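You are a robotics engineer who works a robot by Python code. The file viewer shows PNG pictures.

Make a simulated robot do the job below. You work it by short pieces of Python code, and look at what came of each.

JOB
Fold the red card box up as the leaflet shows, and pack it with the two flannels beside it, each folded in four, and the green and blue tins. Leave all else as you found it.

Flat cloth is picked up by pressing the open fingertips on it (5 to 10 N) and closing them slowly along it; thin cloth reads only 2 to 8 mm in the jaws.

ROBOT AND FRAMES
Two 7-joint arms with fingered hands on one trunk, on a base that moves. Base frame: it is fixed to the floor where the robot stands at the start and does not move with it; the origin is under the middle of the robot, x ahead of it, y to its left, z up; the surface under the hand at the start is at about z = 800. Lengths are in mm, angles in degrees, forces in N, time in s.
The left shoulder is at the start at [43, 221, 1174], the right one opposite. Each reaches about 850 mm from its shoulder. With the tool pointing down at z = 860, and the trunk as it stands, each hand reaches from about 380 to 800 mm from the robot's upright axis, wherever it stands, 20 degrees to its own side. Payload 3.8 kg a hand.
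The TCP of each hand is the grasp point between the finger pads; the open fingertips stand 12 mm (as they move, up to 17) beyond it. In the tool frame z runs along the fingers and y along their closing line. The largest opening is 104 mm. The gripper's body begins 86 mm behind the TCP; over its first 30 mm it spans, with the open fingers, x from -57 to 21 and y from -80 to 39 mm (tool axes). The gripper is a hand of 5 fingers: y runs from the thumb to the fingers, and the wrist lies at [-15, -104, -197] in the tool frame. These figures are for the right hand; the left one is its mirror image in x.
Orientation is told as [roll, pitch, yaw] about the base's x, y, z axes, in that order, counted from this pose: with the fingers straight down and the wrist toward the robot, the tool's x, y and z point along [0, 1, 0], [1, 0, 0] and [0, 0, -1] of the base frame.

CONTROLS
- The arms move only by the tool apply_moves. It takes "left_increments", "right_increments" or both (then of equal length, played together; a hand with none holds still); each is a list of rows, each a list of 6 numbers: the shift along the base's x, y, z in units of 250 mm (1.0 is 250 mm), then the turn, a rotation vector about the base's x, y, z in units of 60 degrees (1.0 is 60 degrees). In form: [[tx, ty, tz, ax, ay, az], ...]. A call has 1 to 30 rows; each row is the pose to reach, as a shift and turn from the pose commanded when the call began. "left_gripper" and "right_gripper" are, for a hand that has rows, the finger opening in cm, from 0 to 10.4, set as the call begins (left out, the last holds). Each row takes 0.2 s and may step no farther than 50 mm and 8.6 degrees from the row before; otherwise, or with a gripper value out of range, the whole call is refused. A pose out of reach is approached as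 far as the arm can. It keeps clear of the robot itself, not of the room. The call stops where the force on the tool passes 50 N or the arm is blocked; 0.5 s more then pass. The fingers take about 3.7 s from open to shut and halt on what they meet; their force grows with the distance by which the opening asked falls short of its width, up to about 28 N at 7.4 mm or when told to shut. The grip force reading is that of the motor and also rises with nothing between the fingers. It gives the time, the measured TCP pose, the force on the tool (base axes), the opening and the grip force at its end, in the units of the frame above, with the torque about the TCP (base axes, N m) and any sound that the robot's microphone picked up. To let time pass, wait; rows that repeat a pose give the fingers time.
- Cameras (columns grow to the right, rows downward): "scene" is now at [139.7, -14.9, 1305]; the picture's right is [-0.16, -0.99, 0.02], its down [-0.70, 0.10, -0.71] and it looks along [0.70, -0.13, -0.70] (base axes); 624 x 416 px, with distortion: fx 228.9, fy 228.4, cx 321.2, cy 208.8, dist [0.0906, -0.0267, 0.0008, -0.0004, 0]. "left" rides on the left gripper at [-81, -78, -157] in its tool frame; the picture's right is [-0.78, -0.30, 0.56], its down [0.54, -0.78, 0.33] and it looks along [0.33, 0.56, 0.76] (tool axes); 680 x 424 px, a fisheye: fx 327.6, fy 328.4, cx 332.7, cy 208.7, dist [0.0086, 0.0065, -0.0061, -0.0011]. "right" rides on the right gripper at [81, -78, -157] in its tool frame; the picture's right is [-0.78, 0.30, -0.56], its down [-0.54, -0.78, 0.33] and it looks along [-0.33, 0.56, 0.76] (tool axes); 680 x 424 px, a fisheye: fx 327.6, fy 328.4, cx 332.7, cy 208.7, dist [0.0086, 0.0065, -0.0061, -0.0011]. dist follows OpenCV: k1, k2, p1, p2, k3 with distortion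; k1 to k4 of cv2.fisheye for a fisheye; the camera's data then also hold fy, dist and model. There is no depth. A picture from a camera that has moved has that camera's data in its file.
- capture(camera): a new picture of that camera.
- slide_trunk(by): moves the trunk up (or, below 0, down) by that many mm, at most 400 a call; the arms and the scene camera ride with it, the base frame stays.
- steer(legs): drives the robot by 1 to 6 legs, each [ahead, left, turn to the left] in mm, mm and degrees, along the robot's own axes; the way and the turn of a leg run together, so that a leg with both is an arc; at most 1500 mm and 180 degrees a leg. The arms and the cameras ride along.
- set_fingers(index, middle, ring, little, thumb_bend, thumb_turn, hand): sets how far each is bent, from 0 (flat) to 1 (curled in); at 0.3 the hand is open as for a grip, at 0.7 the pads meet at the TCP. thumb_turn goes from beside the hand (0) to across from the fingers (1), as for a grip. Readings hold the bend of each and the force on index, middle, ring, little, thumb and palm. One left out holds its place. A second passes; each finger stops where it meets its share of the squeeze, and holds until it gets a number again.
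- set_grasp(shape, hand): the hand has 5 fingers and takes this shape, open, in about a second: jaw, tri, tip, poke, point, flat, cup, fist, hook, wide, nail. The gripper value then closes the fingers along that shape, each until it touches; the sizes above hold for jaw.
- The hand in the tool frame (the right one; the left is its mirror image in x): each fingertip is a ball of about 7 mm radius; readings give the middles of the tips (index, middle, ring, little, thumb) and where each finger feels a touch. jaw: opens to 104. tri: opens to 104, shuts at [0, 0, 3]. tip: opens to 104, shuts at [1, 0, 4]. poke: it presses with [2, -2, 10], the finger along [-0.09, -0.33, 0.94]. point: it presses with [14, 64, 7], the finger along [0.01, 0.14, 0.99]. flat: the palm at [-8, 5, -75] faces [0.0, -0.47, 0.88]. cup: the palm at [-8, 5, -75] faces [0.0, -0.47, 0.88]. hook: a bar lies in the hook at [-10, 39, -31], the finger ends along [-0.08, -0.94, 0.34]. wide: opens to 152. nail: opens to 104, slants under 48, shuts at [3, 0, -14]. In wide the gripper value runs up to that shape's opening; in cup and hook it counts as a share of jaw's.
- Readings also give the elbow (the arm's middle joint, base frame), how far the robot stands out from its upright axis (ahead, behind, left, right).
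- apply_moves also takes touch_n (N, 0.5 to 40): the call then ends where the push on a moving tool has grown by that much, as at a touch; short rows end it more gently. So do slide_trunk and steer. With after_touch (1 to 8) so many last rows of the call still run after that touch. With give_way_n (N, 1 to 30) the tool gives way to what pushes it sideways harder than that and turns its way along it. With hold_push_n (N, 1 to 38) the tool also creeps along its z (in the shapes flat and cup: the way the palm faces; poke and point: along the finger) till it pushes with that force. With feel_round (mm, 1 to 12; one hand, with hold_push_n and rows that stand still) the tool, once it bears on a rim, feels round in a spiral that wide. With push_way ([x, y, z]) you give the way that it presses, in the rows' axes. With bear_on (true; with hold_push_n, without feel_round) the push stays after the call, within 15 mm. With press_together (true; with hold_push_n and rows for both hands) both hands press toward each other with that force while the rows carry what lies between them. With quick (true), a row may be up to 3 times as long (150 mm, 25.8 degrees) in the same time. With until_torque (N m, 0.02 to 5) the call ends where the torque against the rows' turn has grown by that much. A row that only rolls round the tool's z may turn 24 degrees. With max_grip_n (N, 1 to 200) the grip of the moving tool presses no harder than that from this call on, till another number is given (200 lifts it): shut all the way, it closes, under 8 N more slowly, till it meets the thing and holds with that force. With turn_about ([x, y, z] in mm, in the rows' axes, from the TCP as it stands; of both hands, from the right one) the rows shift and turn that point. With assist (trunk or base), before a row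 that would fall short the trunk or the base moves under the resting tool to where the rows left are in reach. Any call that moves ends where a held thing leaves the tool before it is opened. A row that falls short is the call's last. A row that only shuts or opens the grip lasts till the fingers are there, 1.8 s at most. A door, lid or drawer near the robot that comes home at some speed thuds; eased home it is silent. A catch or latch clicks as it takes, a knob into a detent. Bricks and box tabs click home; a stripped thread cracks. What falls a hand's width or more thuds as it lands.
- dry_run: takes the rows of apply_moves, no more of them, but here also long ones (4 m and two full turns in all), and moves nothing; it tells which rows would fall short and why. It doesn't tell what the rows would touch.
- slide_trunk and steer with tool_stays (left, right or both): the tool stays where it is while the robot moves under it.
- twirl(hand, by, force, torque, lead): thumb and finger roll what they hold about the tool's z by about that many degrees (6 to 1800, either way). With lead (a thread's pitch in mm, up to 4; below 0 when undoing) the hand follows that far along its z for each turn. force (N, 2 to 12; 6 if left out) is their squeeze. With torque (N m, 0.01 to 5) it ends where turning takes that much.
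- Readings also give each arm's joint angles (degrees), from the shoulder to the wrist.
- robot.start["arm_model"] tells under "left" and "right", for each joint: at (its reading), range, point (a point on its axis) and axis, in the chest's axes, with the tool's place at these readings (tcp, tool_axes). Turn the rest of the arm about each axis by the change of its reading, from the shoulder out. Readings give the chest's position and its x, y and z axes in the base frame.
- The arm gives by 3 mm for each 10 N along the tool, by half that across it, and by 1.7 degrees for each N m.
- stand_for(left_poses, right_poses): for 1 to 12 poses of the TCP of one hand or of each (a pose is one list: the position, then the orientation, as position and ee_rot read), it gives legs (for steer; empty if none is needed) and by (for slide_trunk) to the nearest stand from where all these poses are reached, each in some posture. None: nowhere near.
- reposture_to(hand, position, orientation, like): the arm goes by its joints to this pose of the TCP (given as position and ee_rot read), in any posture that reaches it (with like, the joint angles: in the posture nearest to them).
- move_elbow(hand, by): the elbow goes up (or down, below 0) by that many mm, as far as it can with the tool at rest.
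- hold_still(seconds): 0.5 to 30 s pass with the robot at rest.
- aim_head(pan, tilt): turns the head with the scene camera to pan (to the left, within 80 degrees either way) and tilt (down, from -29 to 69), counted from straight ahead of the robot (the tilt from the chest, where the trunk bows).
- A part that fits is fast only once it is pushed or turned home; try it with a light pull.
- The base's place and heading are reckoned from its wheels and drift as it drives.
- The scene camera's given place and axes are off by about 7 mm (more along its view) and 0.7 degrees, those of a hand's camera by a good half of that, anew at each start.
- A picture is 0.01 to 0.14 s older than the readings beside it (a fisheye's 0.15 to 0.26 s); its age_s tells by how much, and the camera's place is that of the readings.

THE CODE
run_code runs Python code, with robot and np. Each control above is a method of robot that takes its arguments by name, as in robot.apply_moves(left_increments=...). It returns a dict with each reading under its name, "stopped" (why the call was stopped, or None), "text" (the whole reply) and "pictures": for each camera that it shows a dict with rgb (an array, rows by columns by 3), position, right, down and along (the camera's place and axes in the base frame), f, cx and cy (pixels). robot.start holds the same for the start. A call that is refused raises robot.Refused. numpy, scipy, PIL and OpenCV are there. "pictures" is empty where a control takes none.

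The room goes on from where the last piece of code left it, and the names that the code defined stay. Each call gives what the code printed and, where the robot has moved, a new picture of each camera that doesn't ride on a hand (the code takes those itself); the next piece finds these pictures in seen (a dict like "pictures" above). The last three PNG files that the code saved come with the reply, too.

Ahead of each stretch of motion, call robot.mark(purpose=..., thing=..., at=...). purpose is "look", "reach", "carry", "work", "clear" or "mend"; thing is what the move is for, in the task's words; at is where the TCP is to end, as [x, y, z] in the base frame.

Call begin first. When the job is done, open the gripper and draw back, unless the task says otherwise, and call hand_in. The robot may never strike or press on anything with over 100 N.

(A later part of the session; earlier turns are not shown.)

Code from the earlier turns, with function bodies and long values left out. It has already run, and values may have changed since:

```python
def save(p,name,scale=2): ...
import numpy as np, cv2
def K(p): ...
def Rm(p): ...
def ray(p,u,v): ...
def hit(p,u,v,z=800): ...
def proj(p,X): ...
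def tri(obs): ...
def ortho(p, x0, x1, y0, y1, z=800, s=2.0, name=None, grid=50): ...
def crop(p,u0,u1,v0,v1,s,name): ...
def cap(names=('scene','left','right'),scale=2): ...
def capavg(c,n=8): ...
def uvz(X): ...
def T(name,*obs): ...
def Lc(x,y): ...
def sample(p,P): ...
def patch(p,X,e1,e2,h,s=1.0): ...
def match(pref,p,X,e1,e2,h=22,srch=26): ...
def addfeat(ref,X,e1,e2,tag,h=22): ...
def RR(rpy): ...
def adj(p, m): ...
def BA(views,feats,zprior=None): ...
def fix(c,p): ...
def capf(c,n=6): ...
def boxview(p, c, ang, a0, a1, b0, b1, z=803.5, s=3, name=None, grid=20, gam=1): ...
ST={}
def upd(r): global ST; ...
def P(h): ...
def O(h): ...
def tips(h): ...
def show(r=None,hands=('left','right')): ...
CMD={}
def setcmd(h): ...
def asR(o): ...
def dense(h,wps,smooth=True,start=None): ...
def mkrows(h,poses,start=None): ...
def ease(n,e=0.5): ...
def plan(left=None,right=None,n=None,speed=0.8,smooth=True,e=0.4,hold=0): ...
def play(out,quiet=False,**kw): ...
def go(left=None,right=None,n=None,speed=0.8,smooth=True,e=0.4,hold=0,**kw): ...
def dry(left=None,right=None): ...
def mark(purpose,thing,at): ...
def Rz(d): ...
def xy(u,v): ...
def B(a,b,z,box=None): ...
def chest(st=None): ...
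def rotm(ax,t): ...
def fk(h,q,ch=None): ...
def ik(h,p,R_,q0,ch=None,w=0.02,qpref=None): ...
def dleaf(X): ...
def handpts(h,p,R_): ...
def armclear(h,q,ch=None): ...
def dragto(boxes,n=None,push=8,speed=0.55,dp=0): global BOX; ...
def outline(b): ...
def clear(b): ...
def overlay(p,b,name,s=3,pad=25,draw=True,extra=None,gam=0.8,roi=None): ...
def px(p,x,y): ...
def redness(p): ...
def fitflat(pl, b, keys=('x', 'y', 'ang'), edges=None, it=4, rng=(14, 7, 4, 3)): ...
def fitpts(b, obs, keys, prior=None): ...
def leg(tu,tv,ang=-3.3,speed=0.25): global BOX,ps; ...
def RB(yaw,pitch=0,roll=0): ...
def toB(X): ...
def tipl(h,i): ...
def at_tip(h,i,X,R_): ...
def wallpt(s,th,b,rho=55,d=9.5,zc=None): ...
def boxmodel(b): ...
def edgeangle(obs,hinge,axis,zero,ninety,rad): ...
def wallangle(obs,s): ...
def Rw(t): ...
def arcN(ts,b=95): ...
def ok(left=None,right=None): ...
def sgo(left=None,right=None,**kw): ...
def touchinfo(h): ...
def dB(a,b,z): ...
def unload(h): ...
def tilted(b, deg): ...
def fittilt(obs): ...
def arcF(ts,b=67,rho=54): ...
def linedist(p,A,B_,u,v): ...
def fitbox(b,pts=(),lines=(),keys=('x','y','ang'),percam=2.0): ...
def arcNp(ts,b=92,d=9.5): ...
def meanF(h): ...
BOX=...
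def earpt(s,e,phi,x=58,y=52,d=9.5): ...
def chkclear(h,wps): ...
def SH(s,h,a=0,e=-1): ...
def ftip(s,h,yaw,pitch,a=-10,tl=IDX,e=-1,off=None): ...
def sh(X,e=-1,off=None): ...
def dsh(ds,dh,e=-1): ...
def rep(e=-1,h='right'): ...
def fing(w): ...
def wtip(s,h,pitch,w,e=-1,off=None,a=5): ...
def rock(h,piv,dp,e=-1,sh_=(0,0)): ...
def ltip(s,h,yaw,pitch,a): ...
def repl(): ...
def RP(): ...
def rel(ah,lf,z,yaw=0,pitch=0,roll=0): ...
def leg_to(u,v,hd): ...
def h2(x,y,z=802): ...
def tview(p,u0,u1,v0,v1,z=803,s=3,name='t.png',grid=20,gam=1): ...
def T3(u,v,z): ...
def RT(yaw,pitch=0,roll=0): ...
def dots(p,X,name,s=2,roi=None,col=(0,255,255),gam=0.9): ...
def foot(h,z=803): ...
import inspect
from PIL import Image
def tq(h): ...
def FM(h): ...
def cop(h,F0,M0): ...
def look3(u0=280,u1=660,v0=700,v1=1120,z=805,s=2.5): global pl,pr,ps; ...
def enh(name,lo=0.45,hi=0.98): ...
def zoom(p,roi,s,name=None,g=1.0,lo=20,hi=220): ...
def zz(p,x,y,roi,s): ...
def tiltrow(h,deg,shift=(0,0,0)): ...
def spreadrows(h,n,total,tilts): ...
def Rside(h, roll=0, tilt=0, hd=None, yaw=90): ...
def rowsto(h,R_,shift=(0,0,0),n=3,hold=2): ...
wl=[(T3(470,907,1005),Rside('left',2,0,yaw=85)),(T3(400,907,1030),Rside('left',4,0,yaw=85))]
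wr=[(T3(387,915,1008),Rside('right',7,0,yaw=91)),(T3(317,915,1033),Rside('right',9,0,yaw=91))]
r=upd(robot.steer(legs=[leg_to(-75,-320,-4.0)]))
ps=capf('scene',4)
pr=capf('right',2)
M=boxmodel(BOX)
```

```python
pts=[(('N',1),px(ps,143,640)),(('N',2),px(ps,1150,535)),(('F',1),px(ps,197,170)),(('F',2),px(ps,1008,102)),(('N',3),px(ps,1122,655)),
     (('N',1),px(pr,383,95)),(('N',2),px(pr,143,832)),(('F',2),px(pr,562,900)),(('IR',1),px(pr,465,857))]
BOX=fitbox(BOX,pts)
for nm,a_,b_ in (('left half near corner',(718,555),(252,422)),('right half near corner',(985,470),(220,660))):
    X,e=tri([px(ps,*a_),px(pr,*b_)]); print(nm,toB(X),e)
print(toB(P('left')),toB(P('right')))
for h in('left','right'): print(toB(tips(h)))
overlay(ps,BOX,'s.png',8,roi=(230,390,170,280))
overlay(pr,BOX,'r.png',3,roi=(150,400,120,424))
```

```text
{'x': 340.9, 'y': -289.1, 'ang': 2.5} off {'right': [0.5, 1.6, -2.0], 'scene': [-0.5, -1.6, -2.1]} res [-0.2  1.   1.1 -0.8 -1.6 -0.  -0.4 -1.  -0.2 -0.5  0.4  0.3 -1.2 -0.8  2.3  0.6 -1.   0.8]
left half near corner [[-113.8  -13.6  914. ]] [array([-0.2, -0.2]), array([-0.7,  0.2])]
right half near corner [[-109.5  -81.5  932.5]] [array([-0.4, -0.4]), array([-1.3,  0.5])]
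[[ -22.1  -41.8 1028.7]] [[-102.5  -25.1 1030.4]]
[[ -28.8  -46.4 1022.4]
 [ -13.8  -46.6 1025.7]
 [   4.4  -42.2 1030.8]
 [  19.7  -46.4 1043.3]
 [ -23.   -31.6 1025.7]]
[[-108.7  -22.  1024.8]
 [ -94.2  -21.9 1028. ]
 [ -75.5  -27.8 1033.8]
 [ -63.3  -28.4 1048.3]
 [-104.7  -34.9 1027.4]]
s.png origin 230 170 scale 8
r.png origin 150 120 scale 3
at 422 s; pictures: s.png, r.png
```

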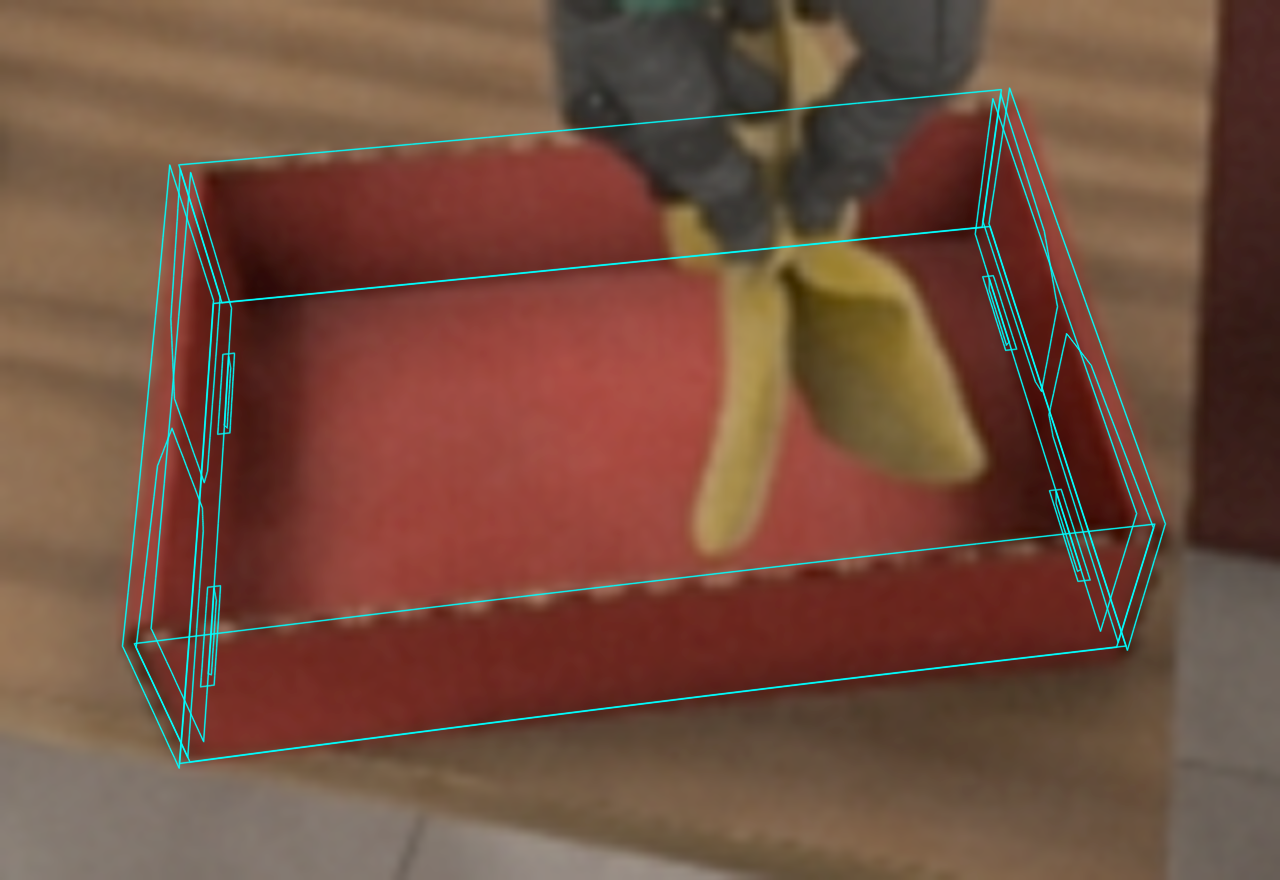

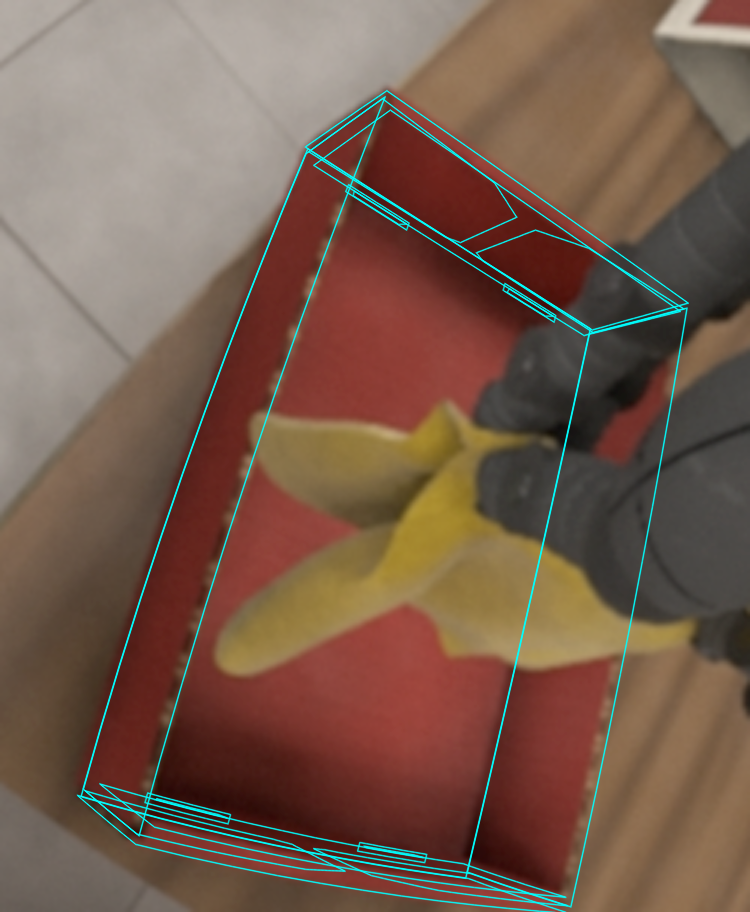

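```python
hdB=BOX['ang']
RF=Rside('left',3,0,hd=hdB,yaw=85); RN=Rside('right',7,0,hd=hdB,yaw=90)
def pair(b,z,a=-58,sp=80.3): return (B(a+sp,b-2.5,z-1.5),RF),(B(a,b+3,z),RN)
def pairs(L): w=[pair(*x) for x in L]; return [x[0] for x in w],[x[1] for x in w]
wl,wr=pairs([(-62,1000,-62),(-74,962),(-105,938),(-120,930)])
wl2,wr2=pairs([(-112,921),(-98,917),(-55,875),(-8,833)])
print(ok(wl+wl2,wr+wr2))
mark('carry','yellow flannel into the box',wr2[-1][0])
r=sgo(left=wl,right=wr,n=10)
ps=capf('scene',3); pl=capf('left',2); pr=capf('right',2)
overlay(ps,BOX,'s.png',7,roi=(230,410,140,280),draw=False)
zoom(pr,(150,500,120,424),3,'r.png',g=0.8,lo=0); zoom(pl,(250,600,120,424),3,'l.png',g=0.8,lo=0);
```

```text
True
t 426.2 stopped: None | base [-169.3, -278.2, -5.6] chest [-169.0, -282.0, 1178.1]
  left [368.5, -411.8, 928.4] [2.8, -0.4, -82.6] F [-1.1, 0.3, -0.6] w 0.0 jaw ff [0.1, 0.0, 0.0, 0.0, 0.0, 0.0] elb [156.1, -60.0, 1045.9] q [67.0, 10.7, -54.0, 74.8, 67.8, -72.9, -29.1]
  right [287.8, -409.5, 929.5] [-7.1, -0.2, 92.7] F [1.5, 0.1, -0.3] w 0.0 jaw ff [0.0, 0.0, 0.0, 0.0, 0.0, 0.0] elb [20.0, -657.9, 992.0] q [46.4, 30.7, -32.0, 102.0, 77.6, -91.4, -54.7]
   > left joints allow a turn about the tool's z of: [50.0, -80.0]
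   > right joints allow a turn about the tool's z of: [150.0, -80.0]
s.png origin 230 140 scale 7
at 426 s; pictures: scene, s.png, r.png, l.png
```

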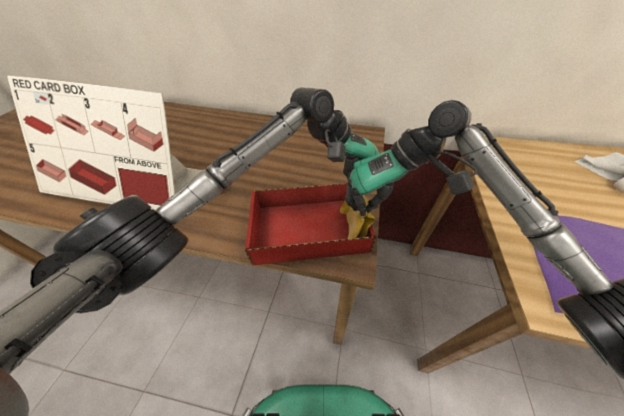

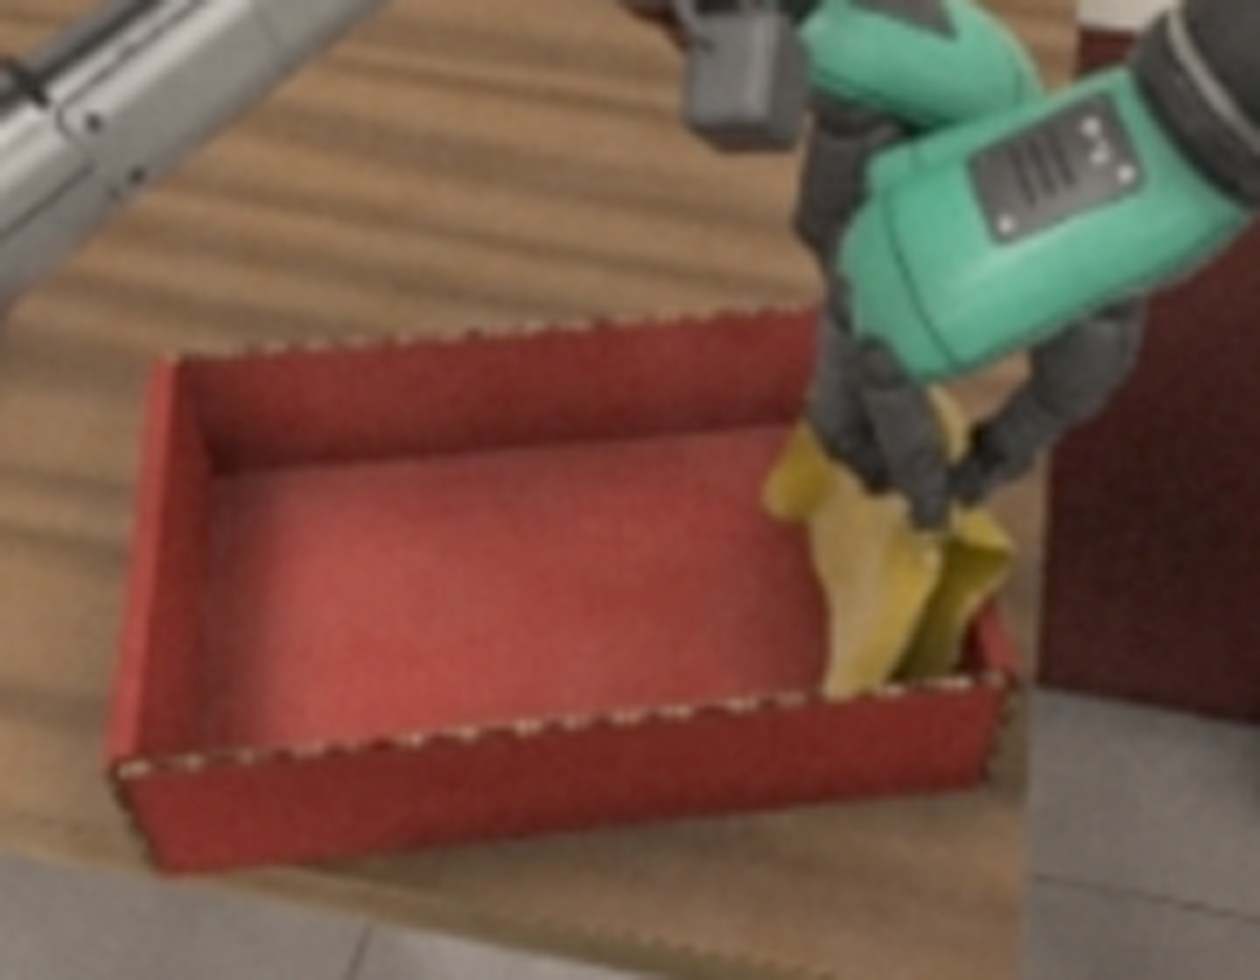

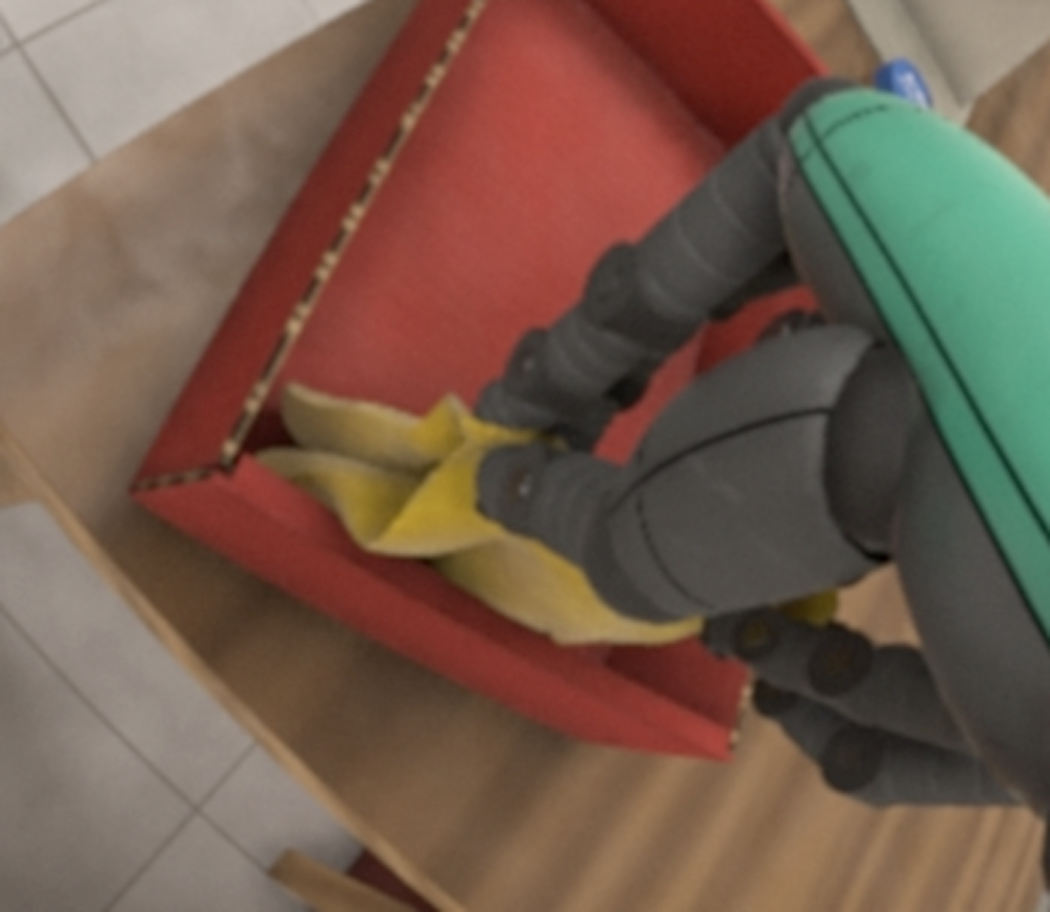

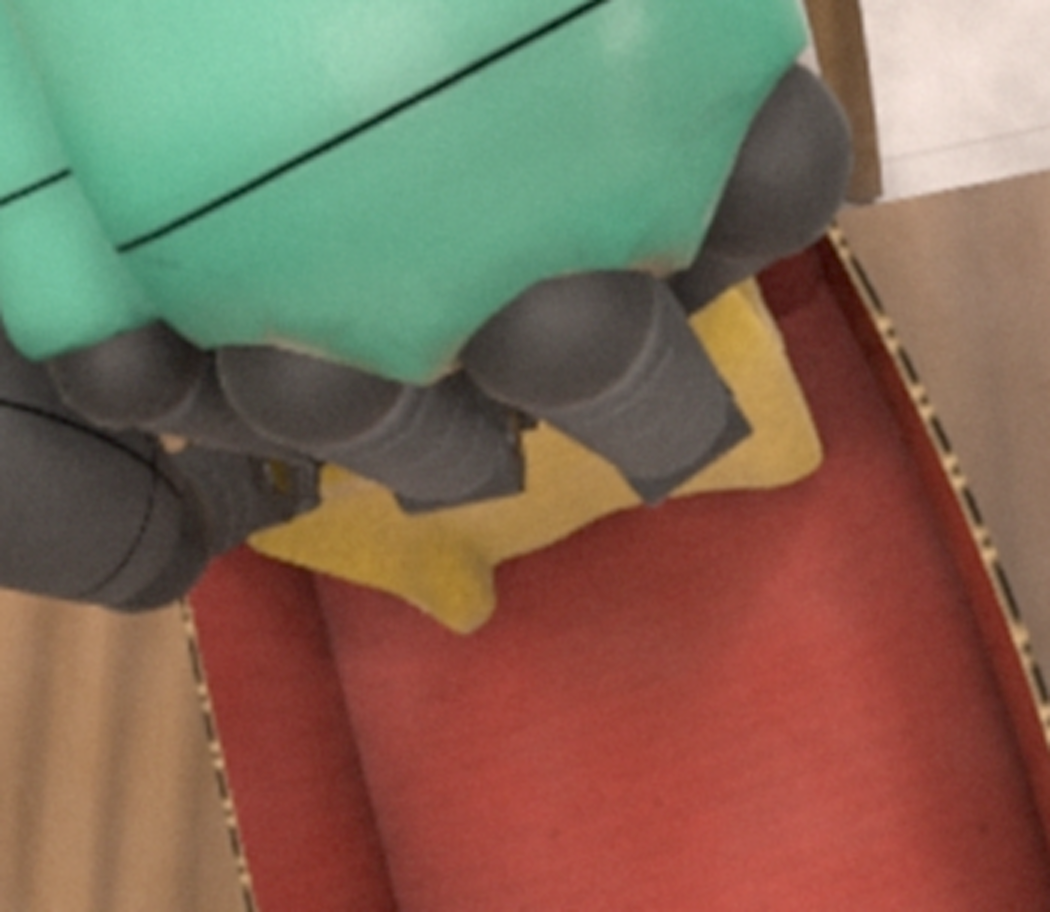

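```python
wl2,wr2=pairs([(-112,921),(-96,916),(-52,878),(-8,840),(4,834)])
r=sgo(left=wl2,right=wr2,n=13)
ps=capf('scene',3); pl=capf('left',2); pr=capf('right',2)
overlay(ps,BOX,'s.png',7,roi=(230,410,140,280),draw=False)
zoom(pr,(100,500,150,424),3,'r.png',g=0.8,lo=0); zoom(pl,(250,600,120,424),3,'l.png',g=0.8,lo=0);
```

```text
t 430.6 stopped: None | base [-169.3, -278.2, -5.6] chest [-169.4, -281.4, 1178.6]
  left [362.7, -286.7, 832.0] [2.9, -0.4, -82.6] F [-1.4, -0.4, 0.1] w 0.0 jaw ff [0.0, 0.0, 0.0, 0.0, 0.1, 0.1] elb [108.0, 36.3, 1004.2] q [52.8, 29.1, -51.4, 84.8, 72.7, -66.5, -41.1]
  right [282.6, -285.1, 833.7] [-6.7, 0.0, 92.5] F [2.0, 0.1, -0.2] w 0.0 jaw ff [0.0, 0.1, 0.0, 0.1, 0.1, 0.0] elb [27.0, -589.2, 957.0] q [42.8, 17.2, -45.6, 93.8, 62.8, -78.6, -51.9]
   > left joints allow a turn about the tool's z of: [80.0, -80.0]
   > right joints allow a turn about the tool's z of: [130.0, -80.0]
s.png origin 230 140 scale 7
at 431 s; pictures: scene, s.png, r.png, l.png
```

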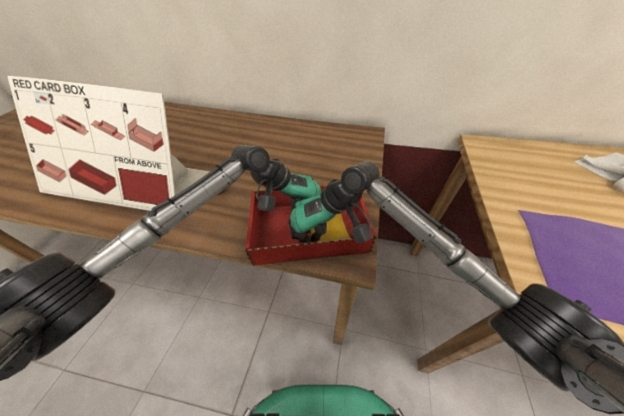

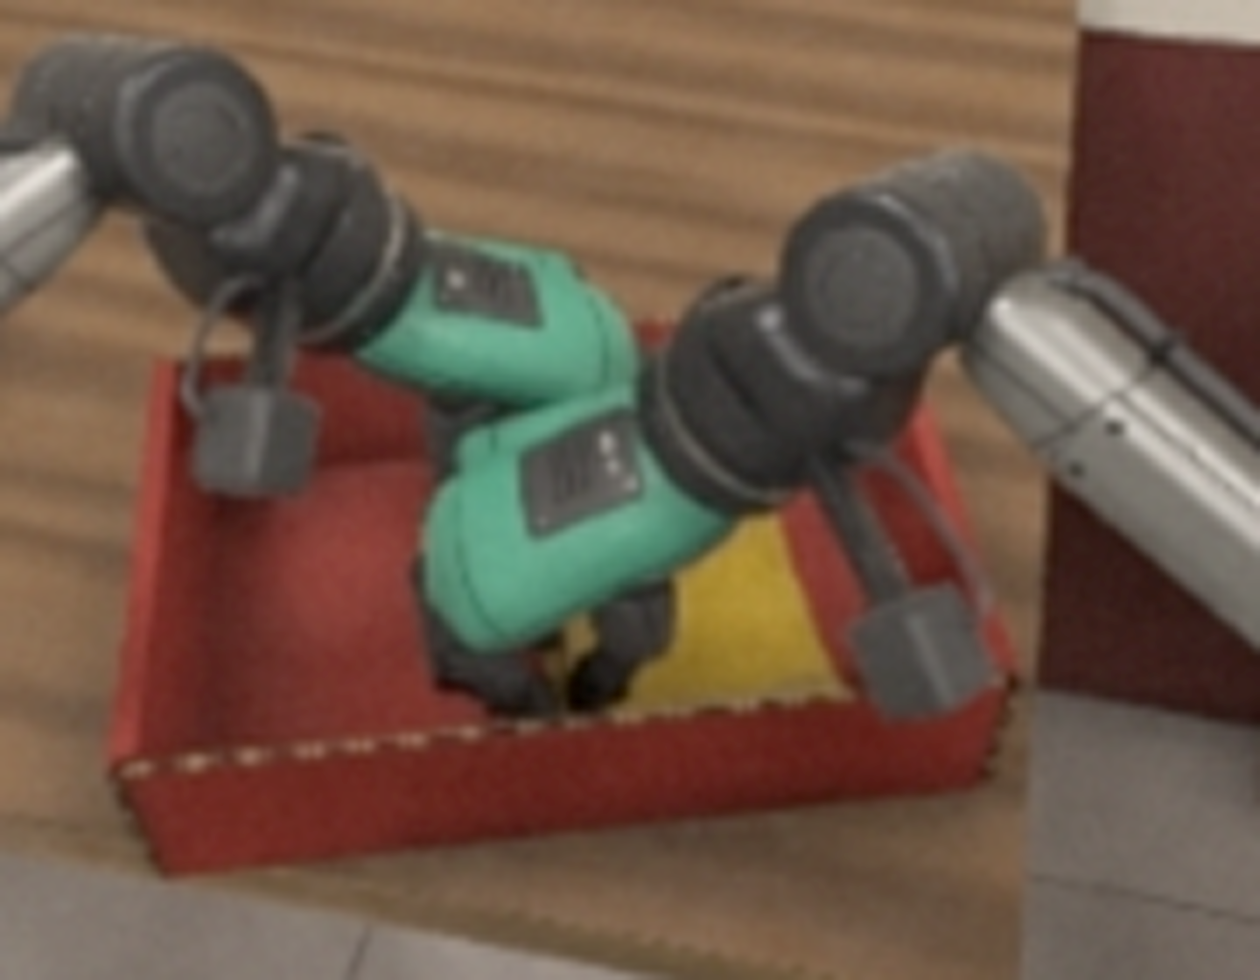

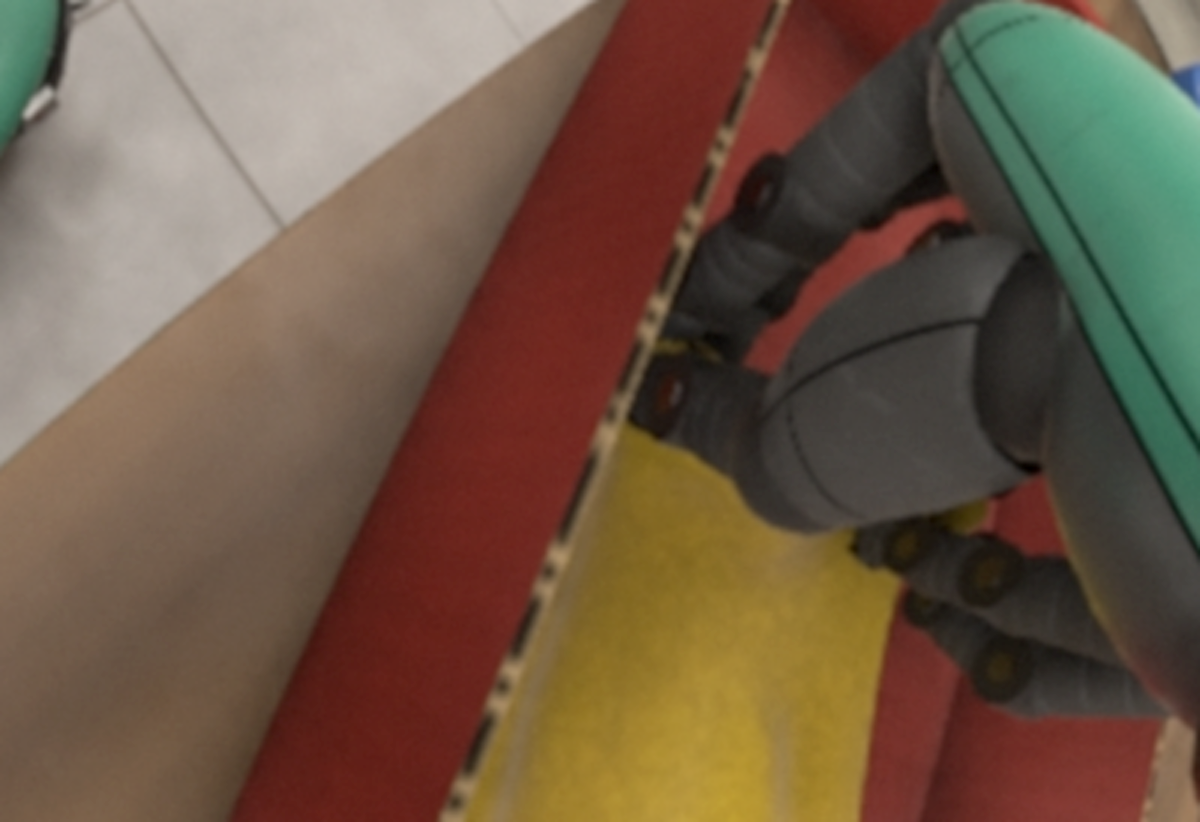

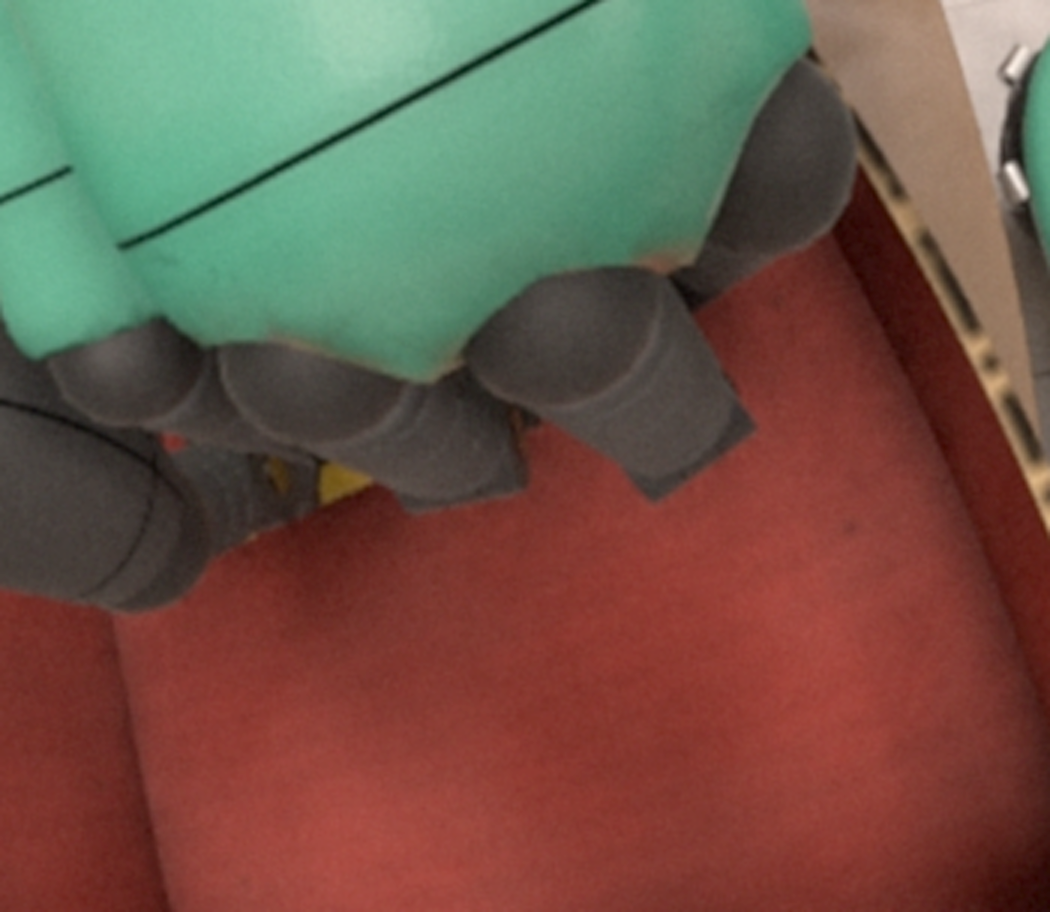

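```python
mark('clear','yellow flannel',B(-20,0,960))
o1=plan(*pairs([(8,834),(16,836)]),n=4); o1={h:[(CMD[h][0],CMD[h][1])]*3+v for h,v in o1.items()}
r=play(o1,left_gripper=3.4,right_gripper=3.4,quiet=True); print(r['stopped'],ST['left_grip_width'],ST['right_grip_width'])
wl,wr=pairs([(18,860),(18,900)])
wl+=[(B(10,70,945),Rside('left',2,0,hd=hdB,yaw=75))]; wr+=[(B(-62,-50,945),Rside('right',5,0,hd=hdB,yaw=75))]
r=sgo(left=wl,right=wr,n=7)
ps=capf('scene',3); pl=capf('left',3); pr=capf('right',3)
overlay(ps,BOX,'s.png',7,roi=(230,410,140,280),draw=False)
Image.fromarray(pl['rgb']).resize((1360,848),Image.LANCZOS).save('l.png')
Image.fromarray(pr['rgb']).resize((1360,848),Image.LANCZOS).save('r.png')
```

```text
None 34.6 34.0
t 435.0 stopped: None | base [-169.3, -278.2, -5.6] chest [-169.5, -281.5, 1178.6]
  left [348.1, -219.1, 944.8] [2.2, -0.8, -72.4] F [0.5, 0.1, -0.3] w 34.6 jaw ff [0.0, 0.0, 0.1, 0.0, 0.0, 0.0] elb [94.0, 98.0, 1038.1] q [54.6, 42.4, -41.9, 102.5, 76.5, -75.3, -24.6]
  right [281.2, -342.5, 944.6] [-4.8, -1.3, 77.8] F [-0.1, -0.1, -0.2] w 34.0 jaw ff [0.0, 0.0, 0.1, 0.1, 0.0, 0.0] elb [31.1, -626.0, 977.9] q [46.0, 23.8, -35.0, 108.1, 65.4, -88.2, -31.8]
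   > left joints allow a turn about the tool's z of: [150.0, -100.0]
   > right joints allow a turn about the tool's z of: [100.0, -160.0]
s.png origin 230 140 scale 7
at 435 s; pictures: scene, s.png, l.png, r.png
```

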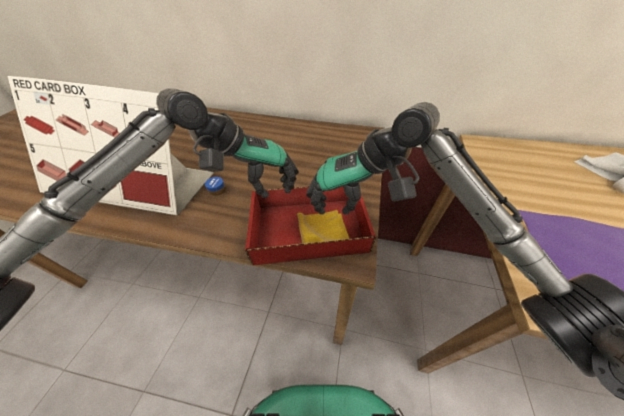

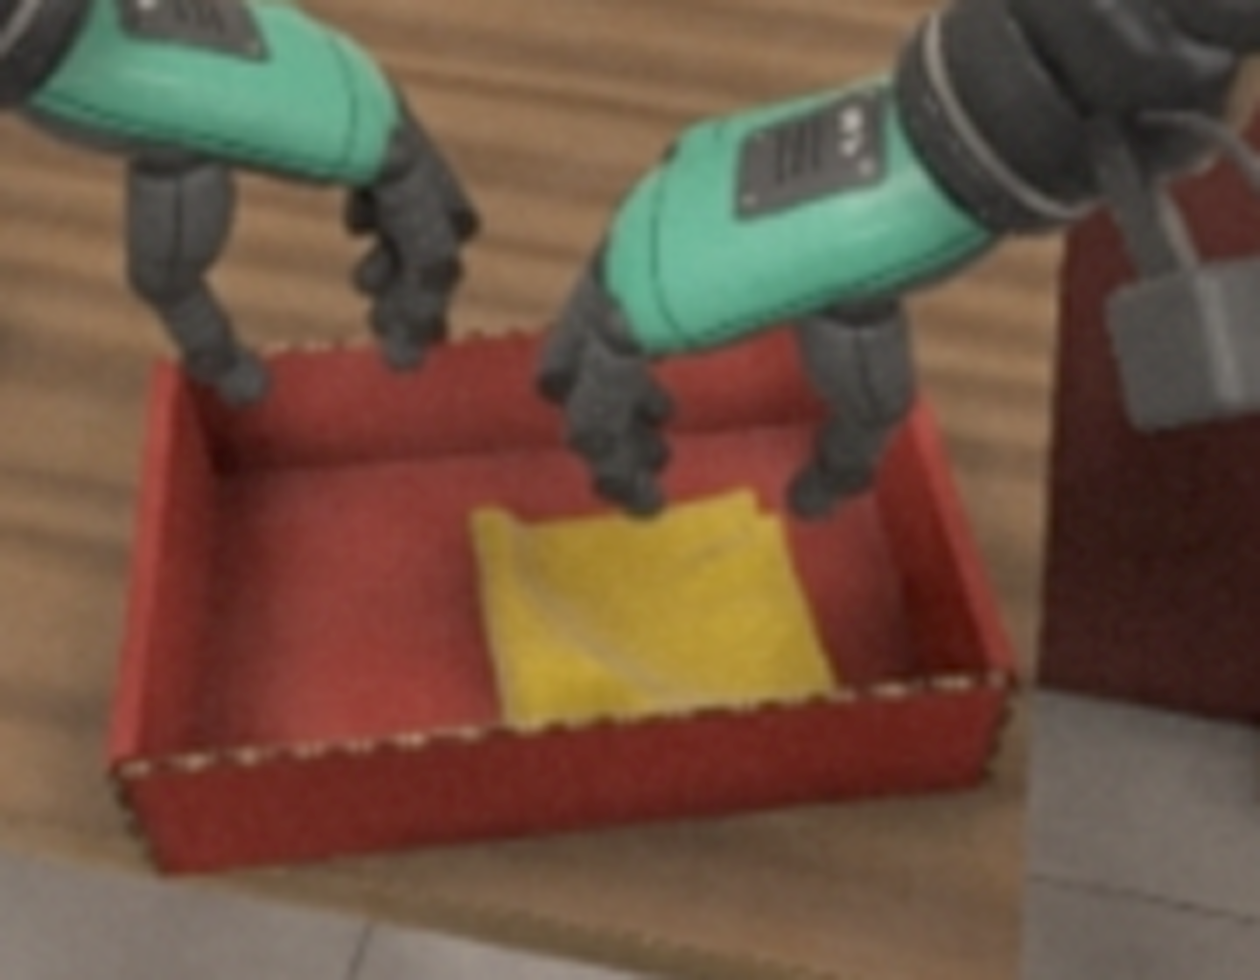

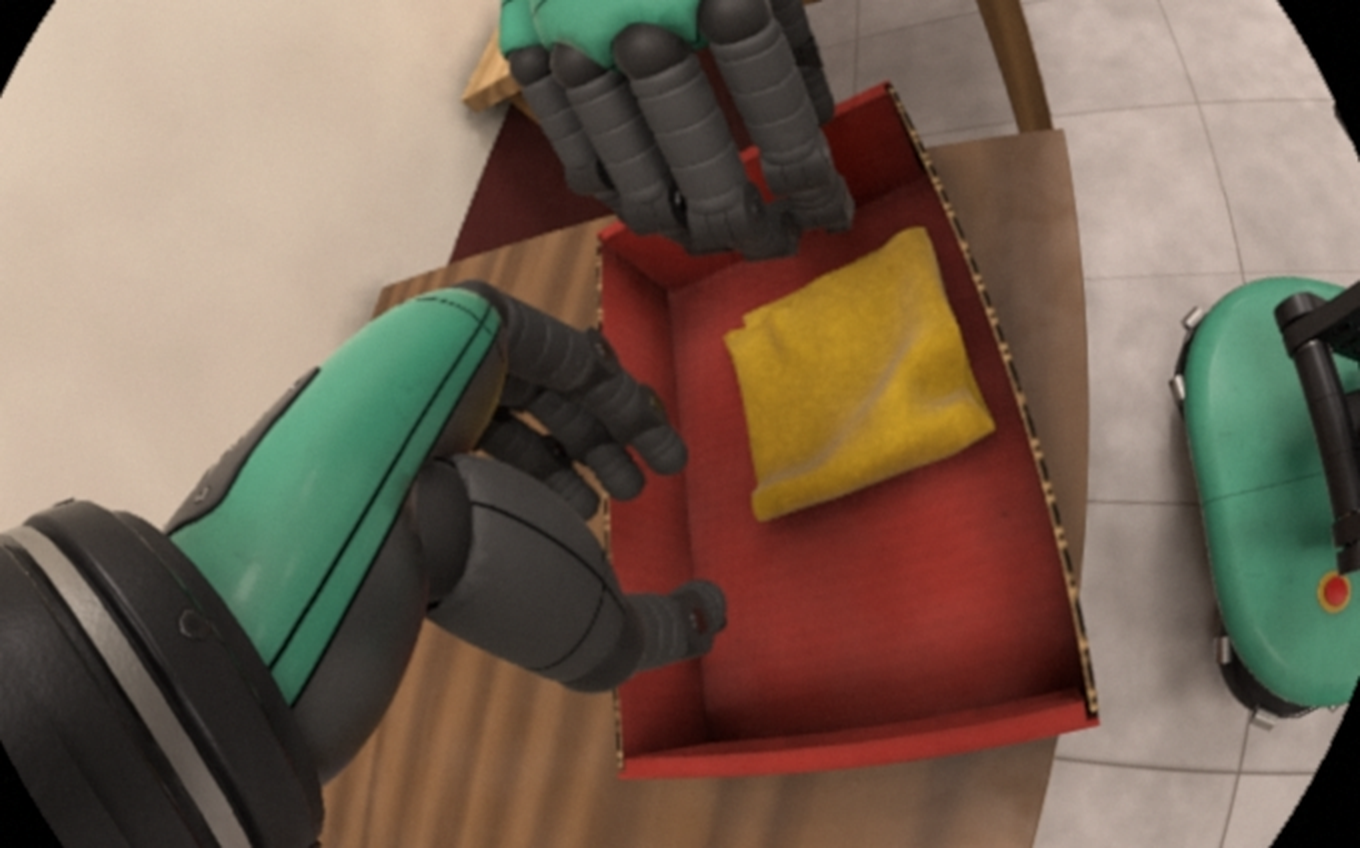

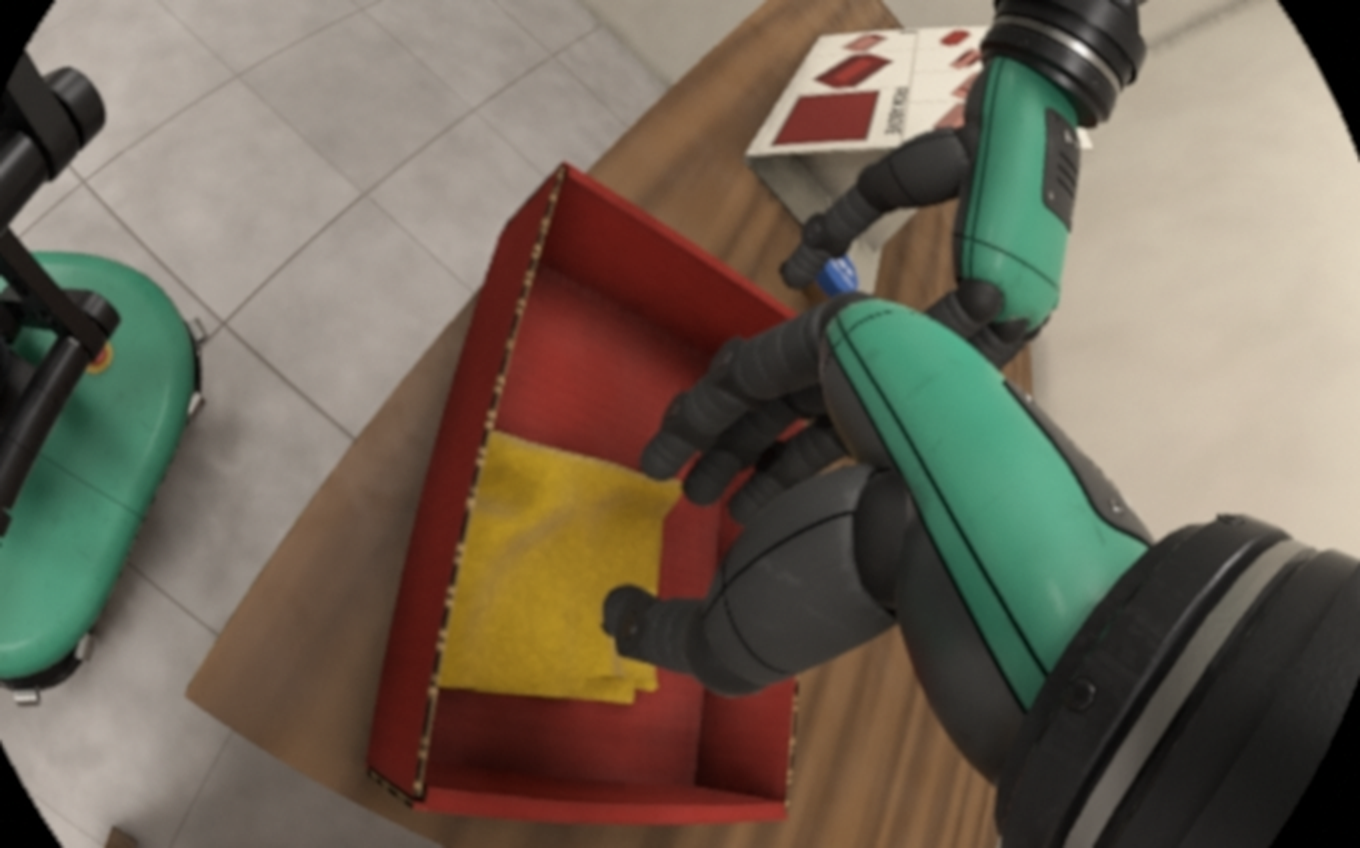

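```python
pl=capf('left',8); pr=capf('right',8); ps=capf('scene',8)
def bview(p,a0,a1,b0,b1,z,s,name): boxview(p,BOX['c'],BOX['ang'],a0,a1,b0,b1,z=z,s=s,name=name,grid=20,gam=1)
def enh2(name,thr=45):
    im=np.array(Image.open(name)).astype(float); g=im[...,1]
    m=(im[...,1]-im[...,2]>thr)
    a,b=np.percentile(g[m],[1,99.5]); o=np.clip((g-a)/(b-a),0,1)*235+20
    out=im.copy(); out[m]=np.stack([o,o,o*0.6],-1)[m]; Image.fromarray(out.astype(np.uint8)).save(name)
bview(pl,-95,75,-125,50,808,5,'l.png'); enh2('l.png')
bview(pr,-95,75,-125,50,808,5,'r.png'); enh2('r.png')
Image.fromarray(np.hstack([np.array(Image.open('l.png')),np.array(Image.open('r.png'))])).save('a.png')
zoom(pl,(345,515,100,275),6,'b.png',lo=30,hi=200);
```

```text
at 435 s; pictures: r.png, a.png, b.png
```

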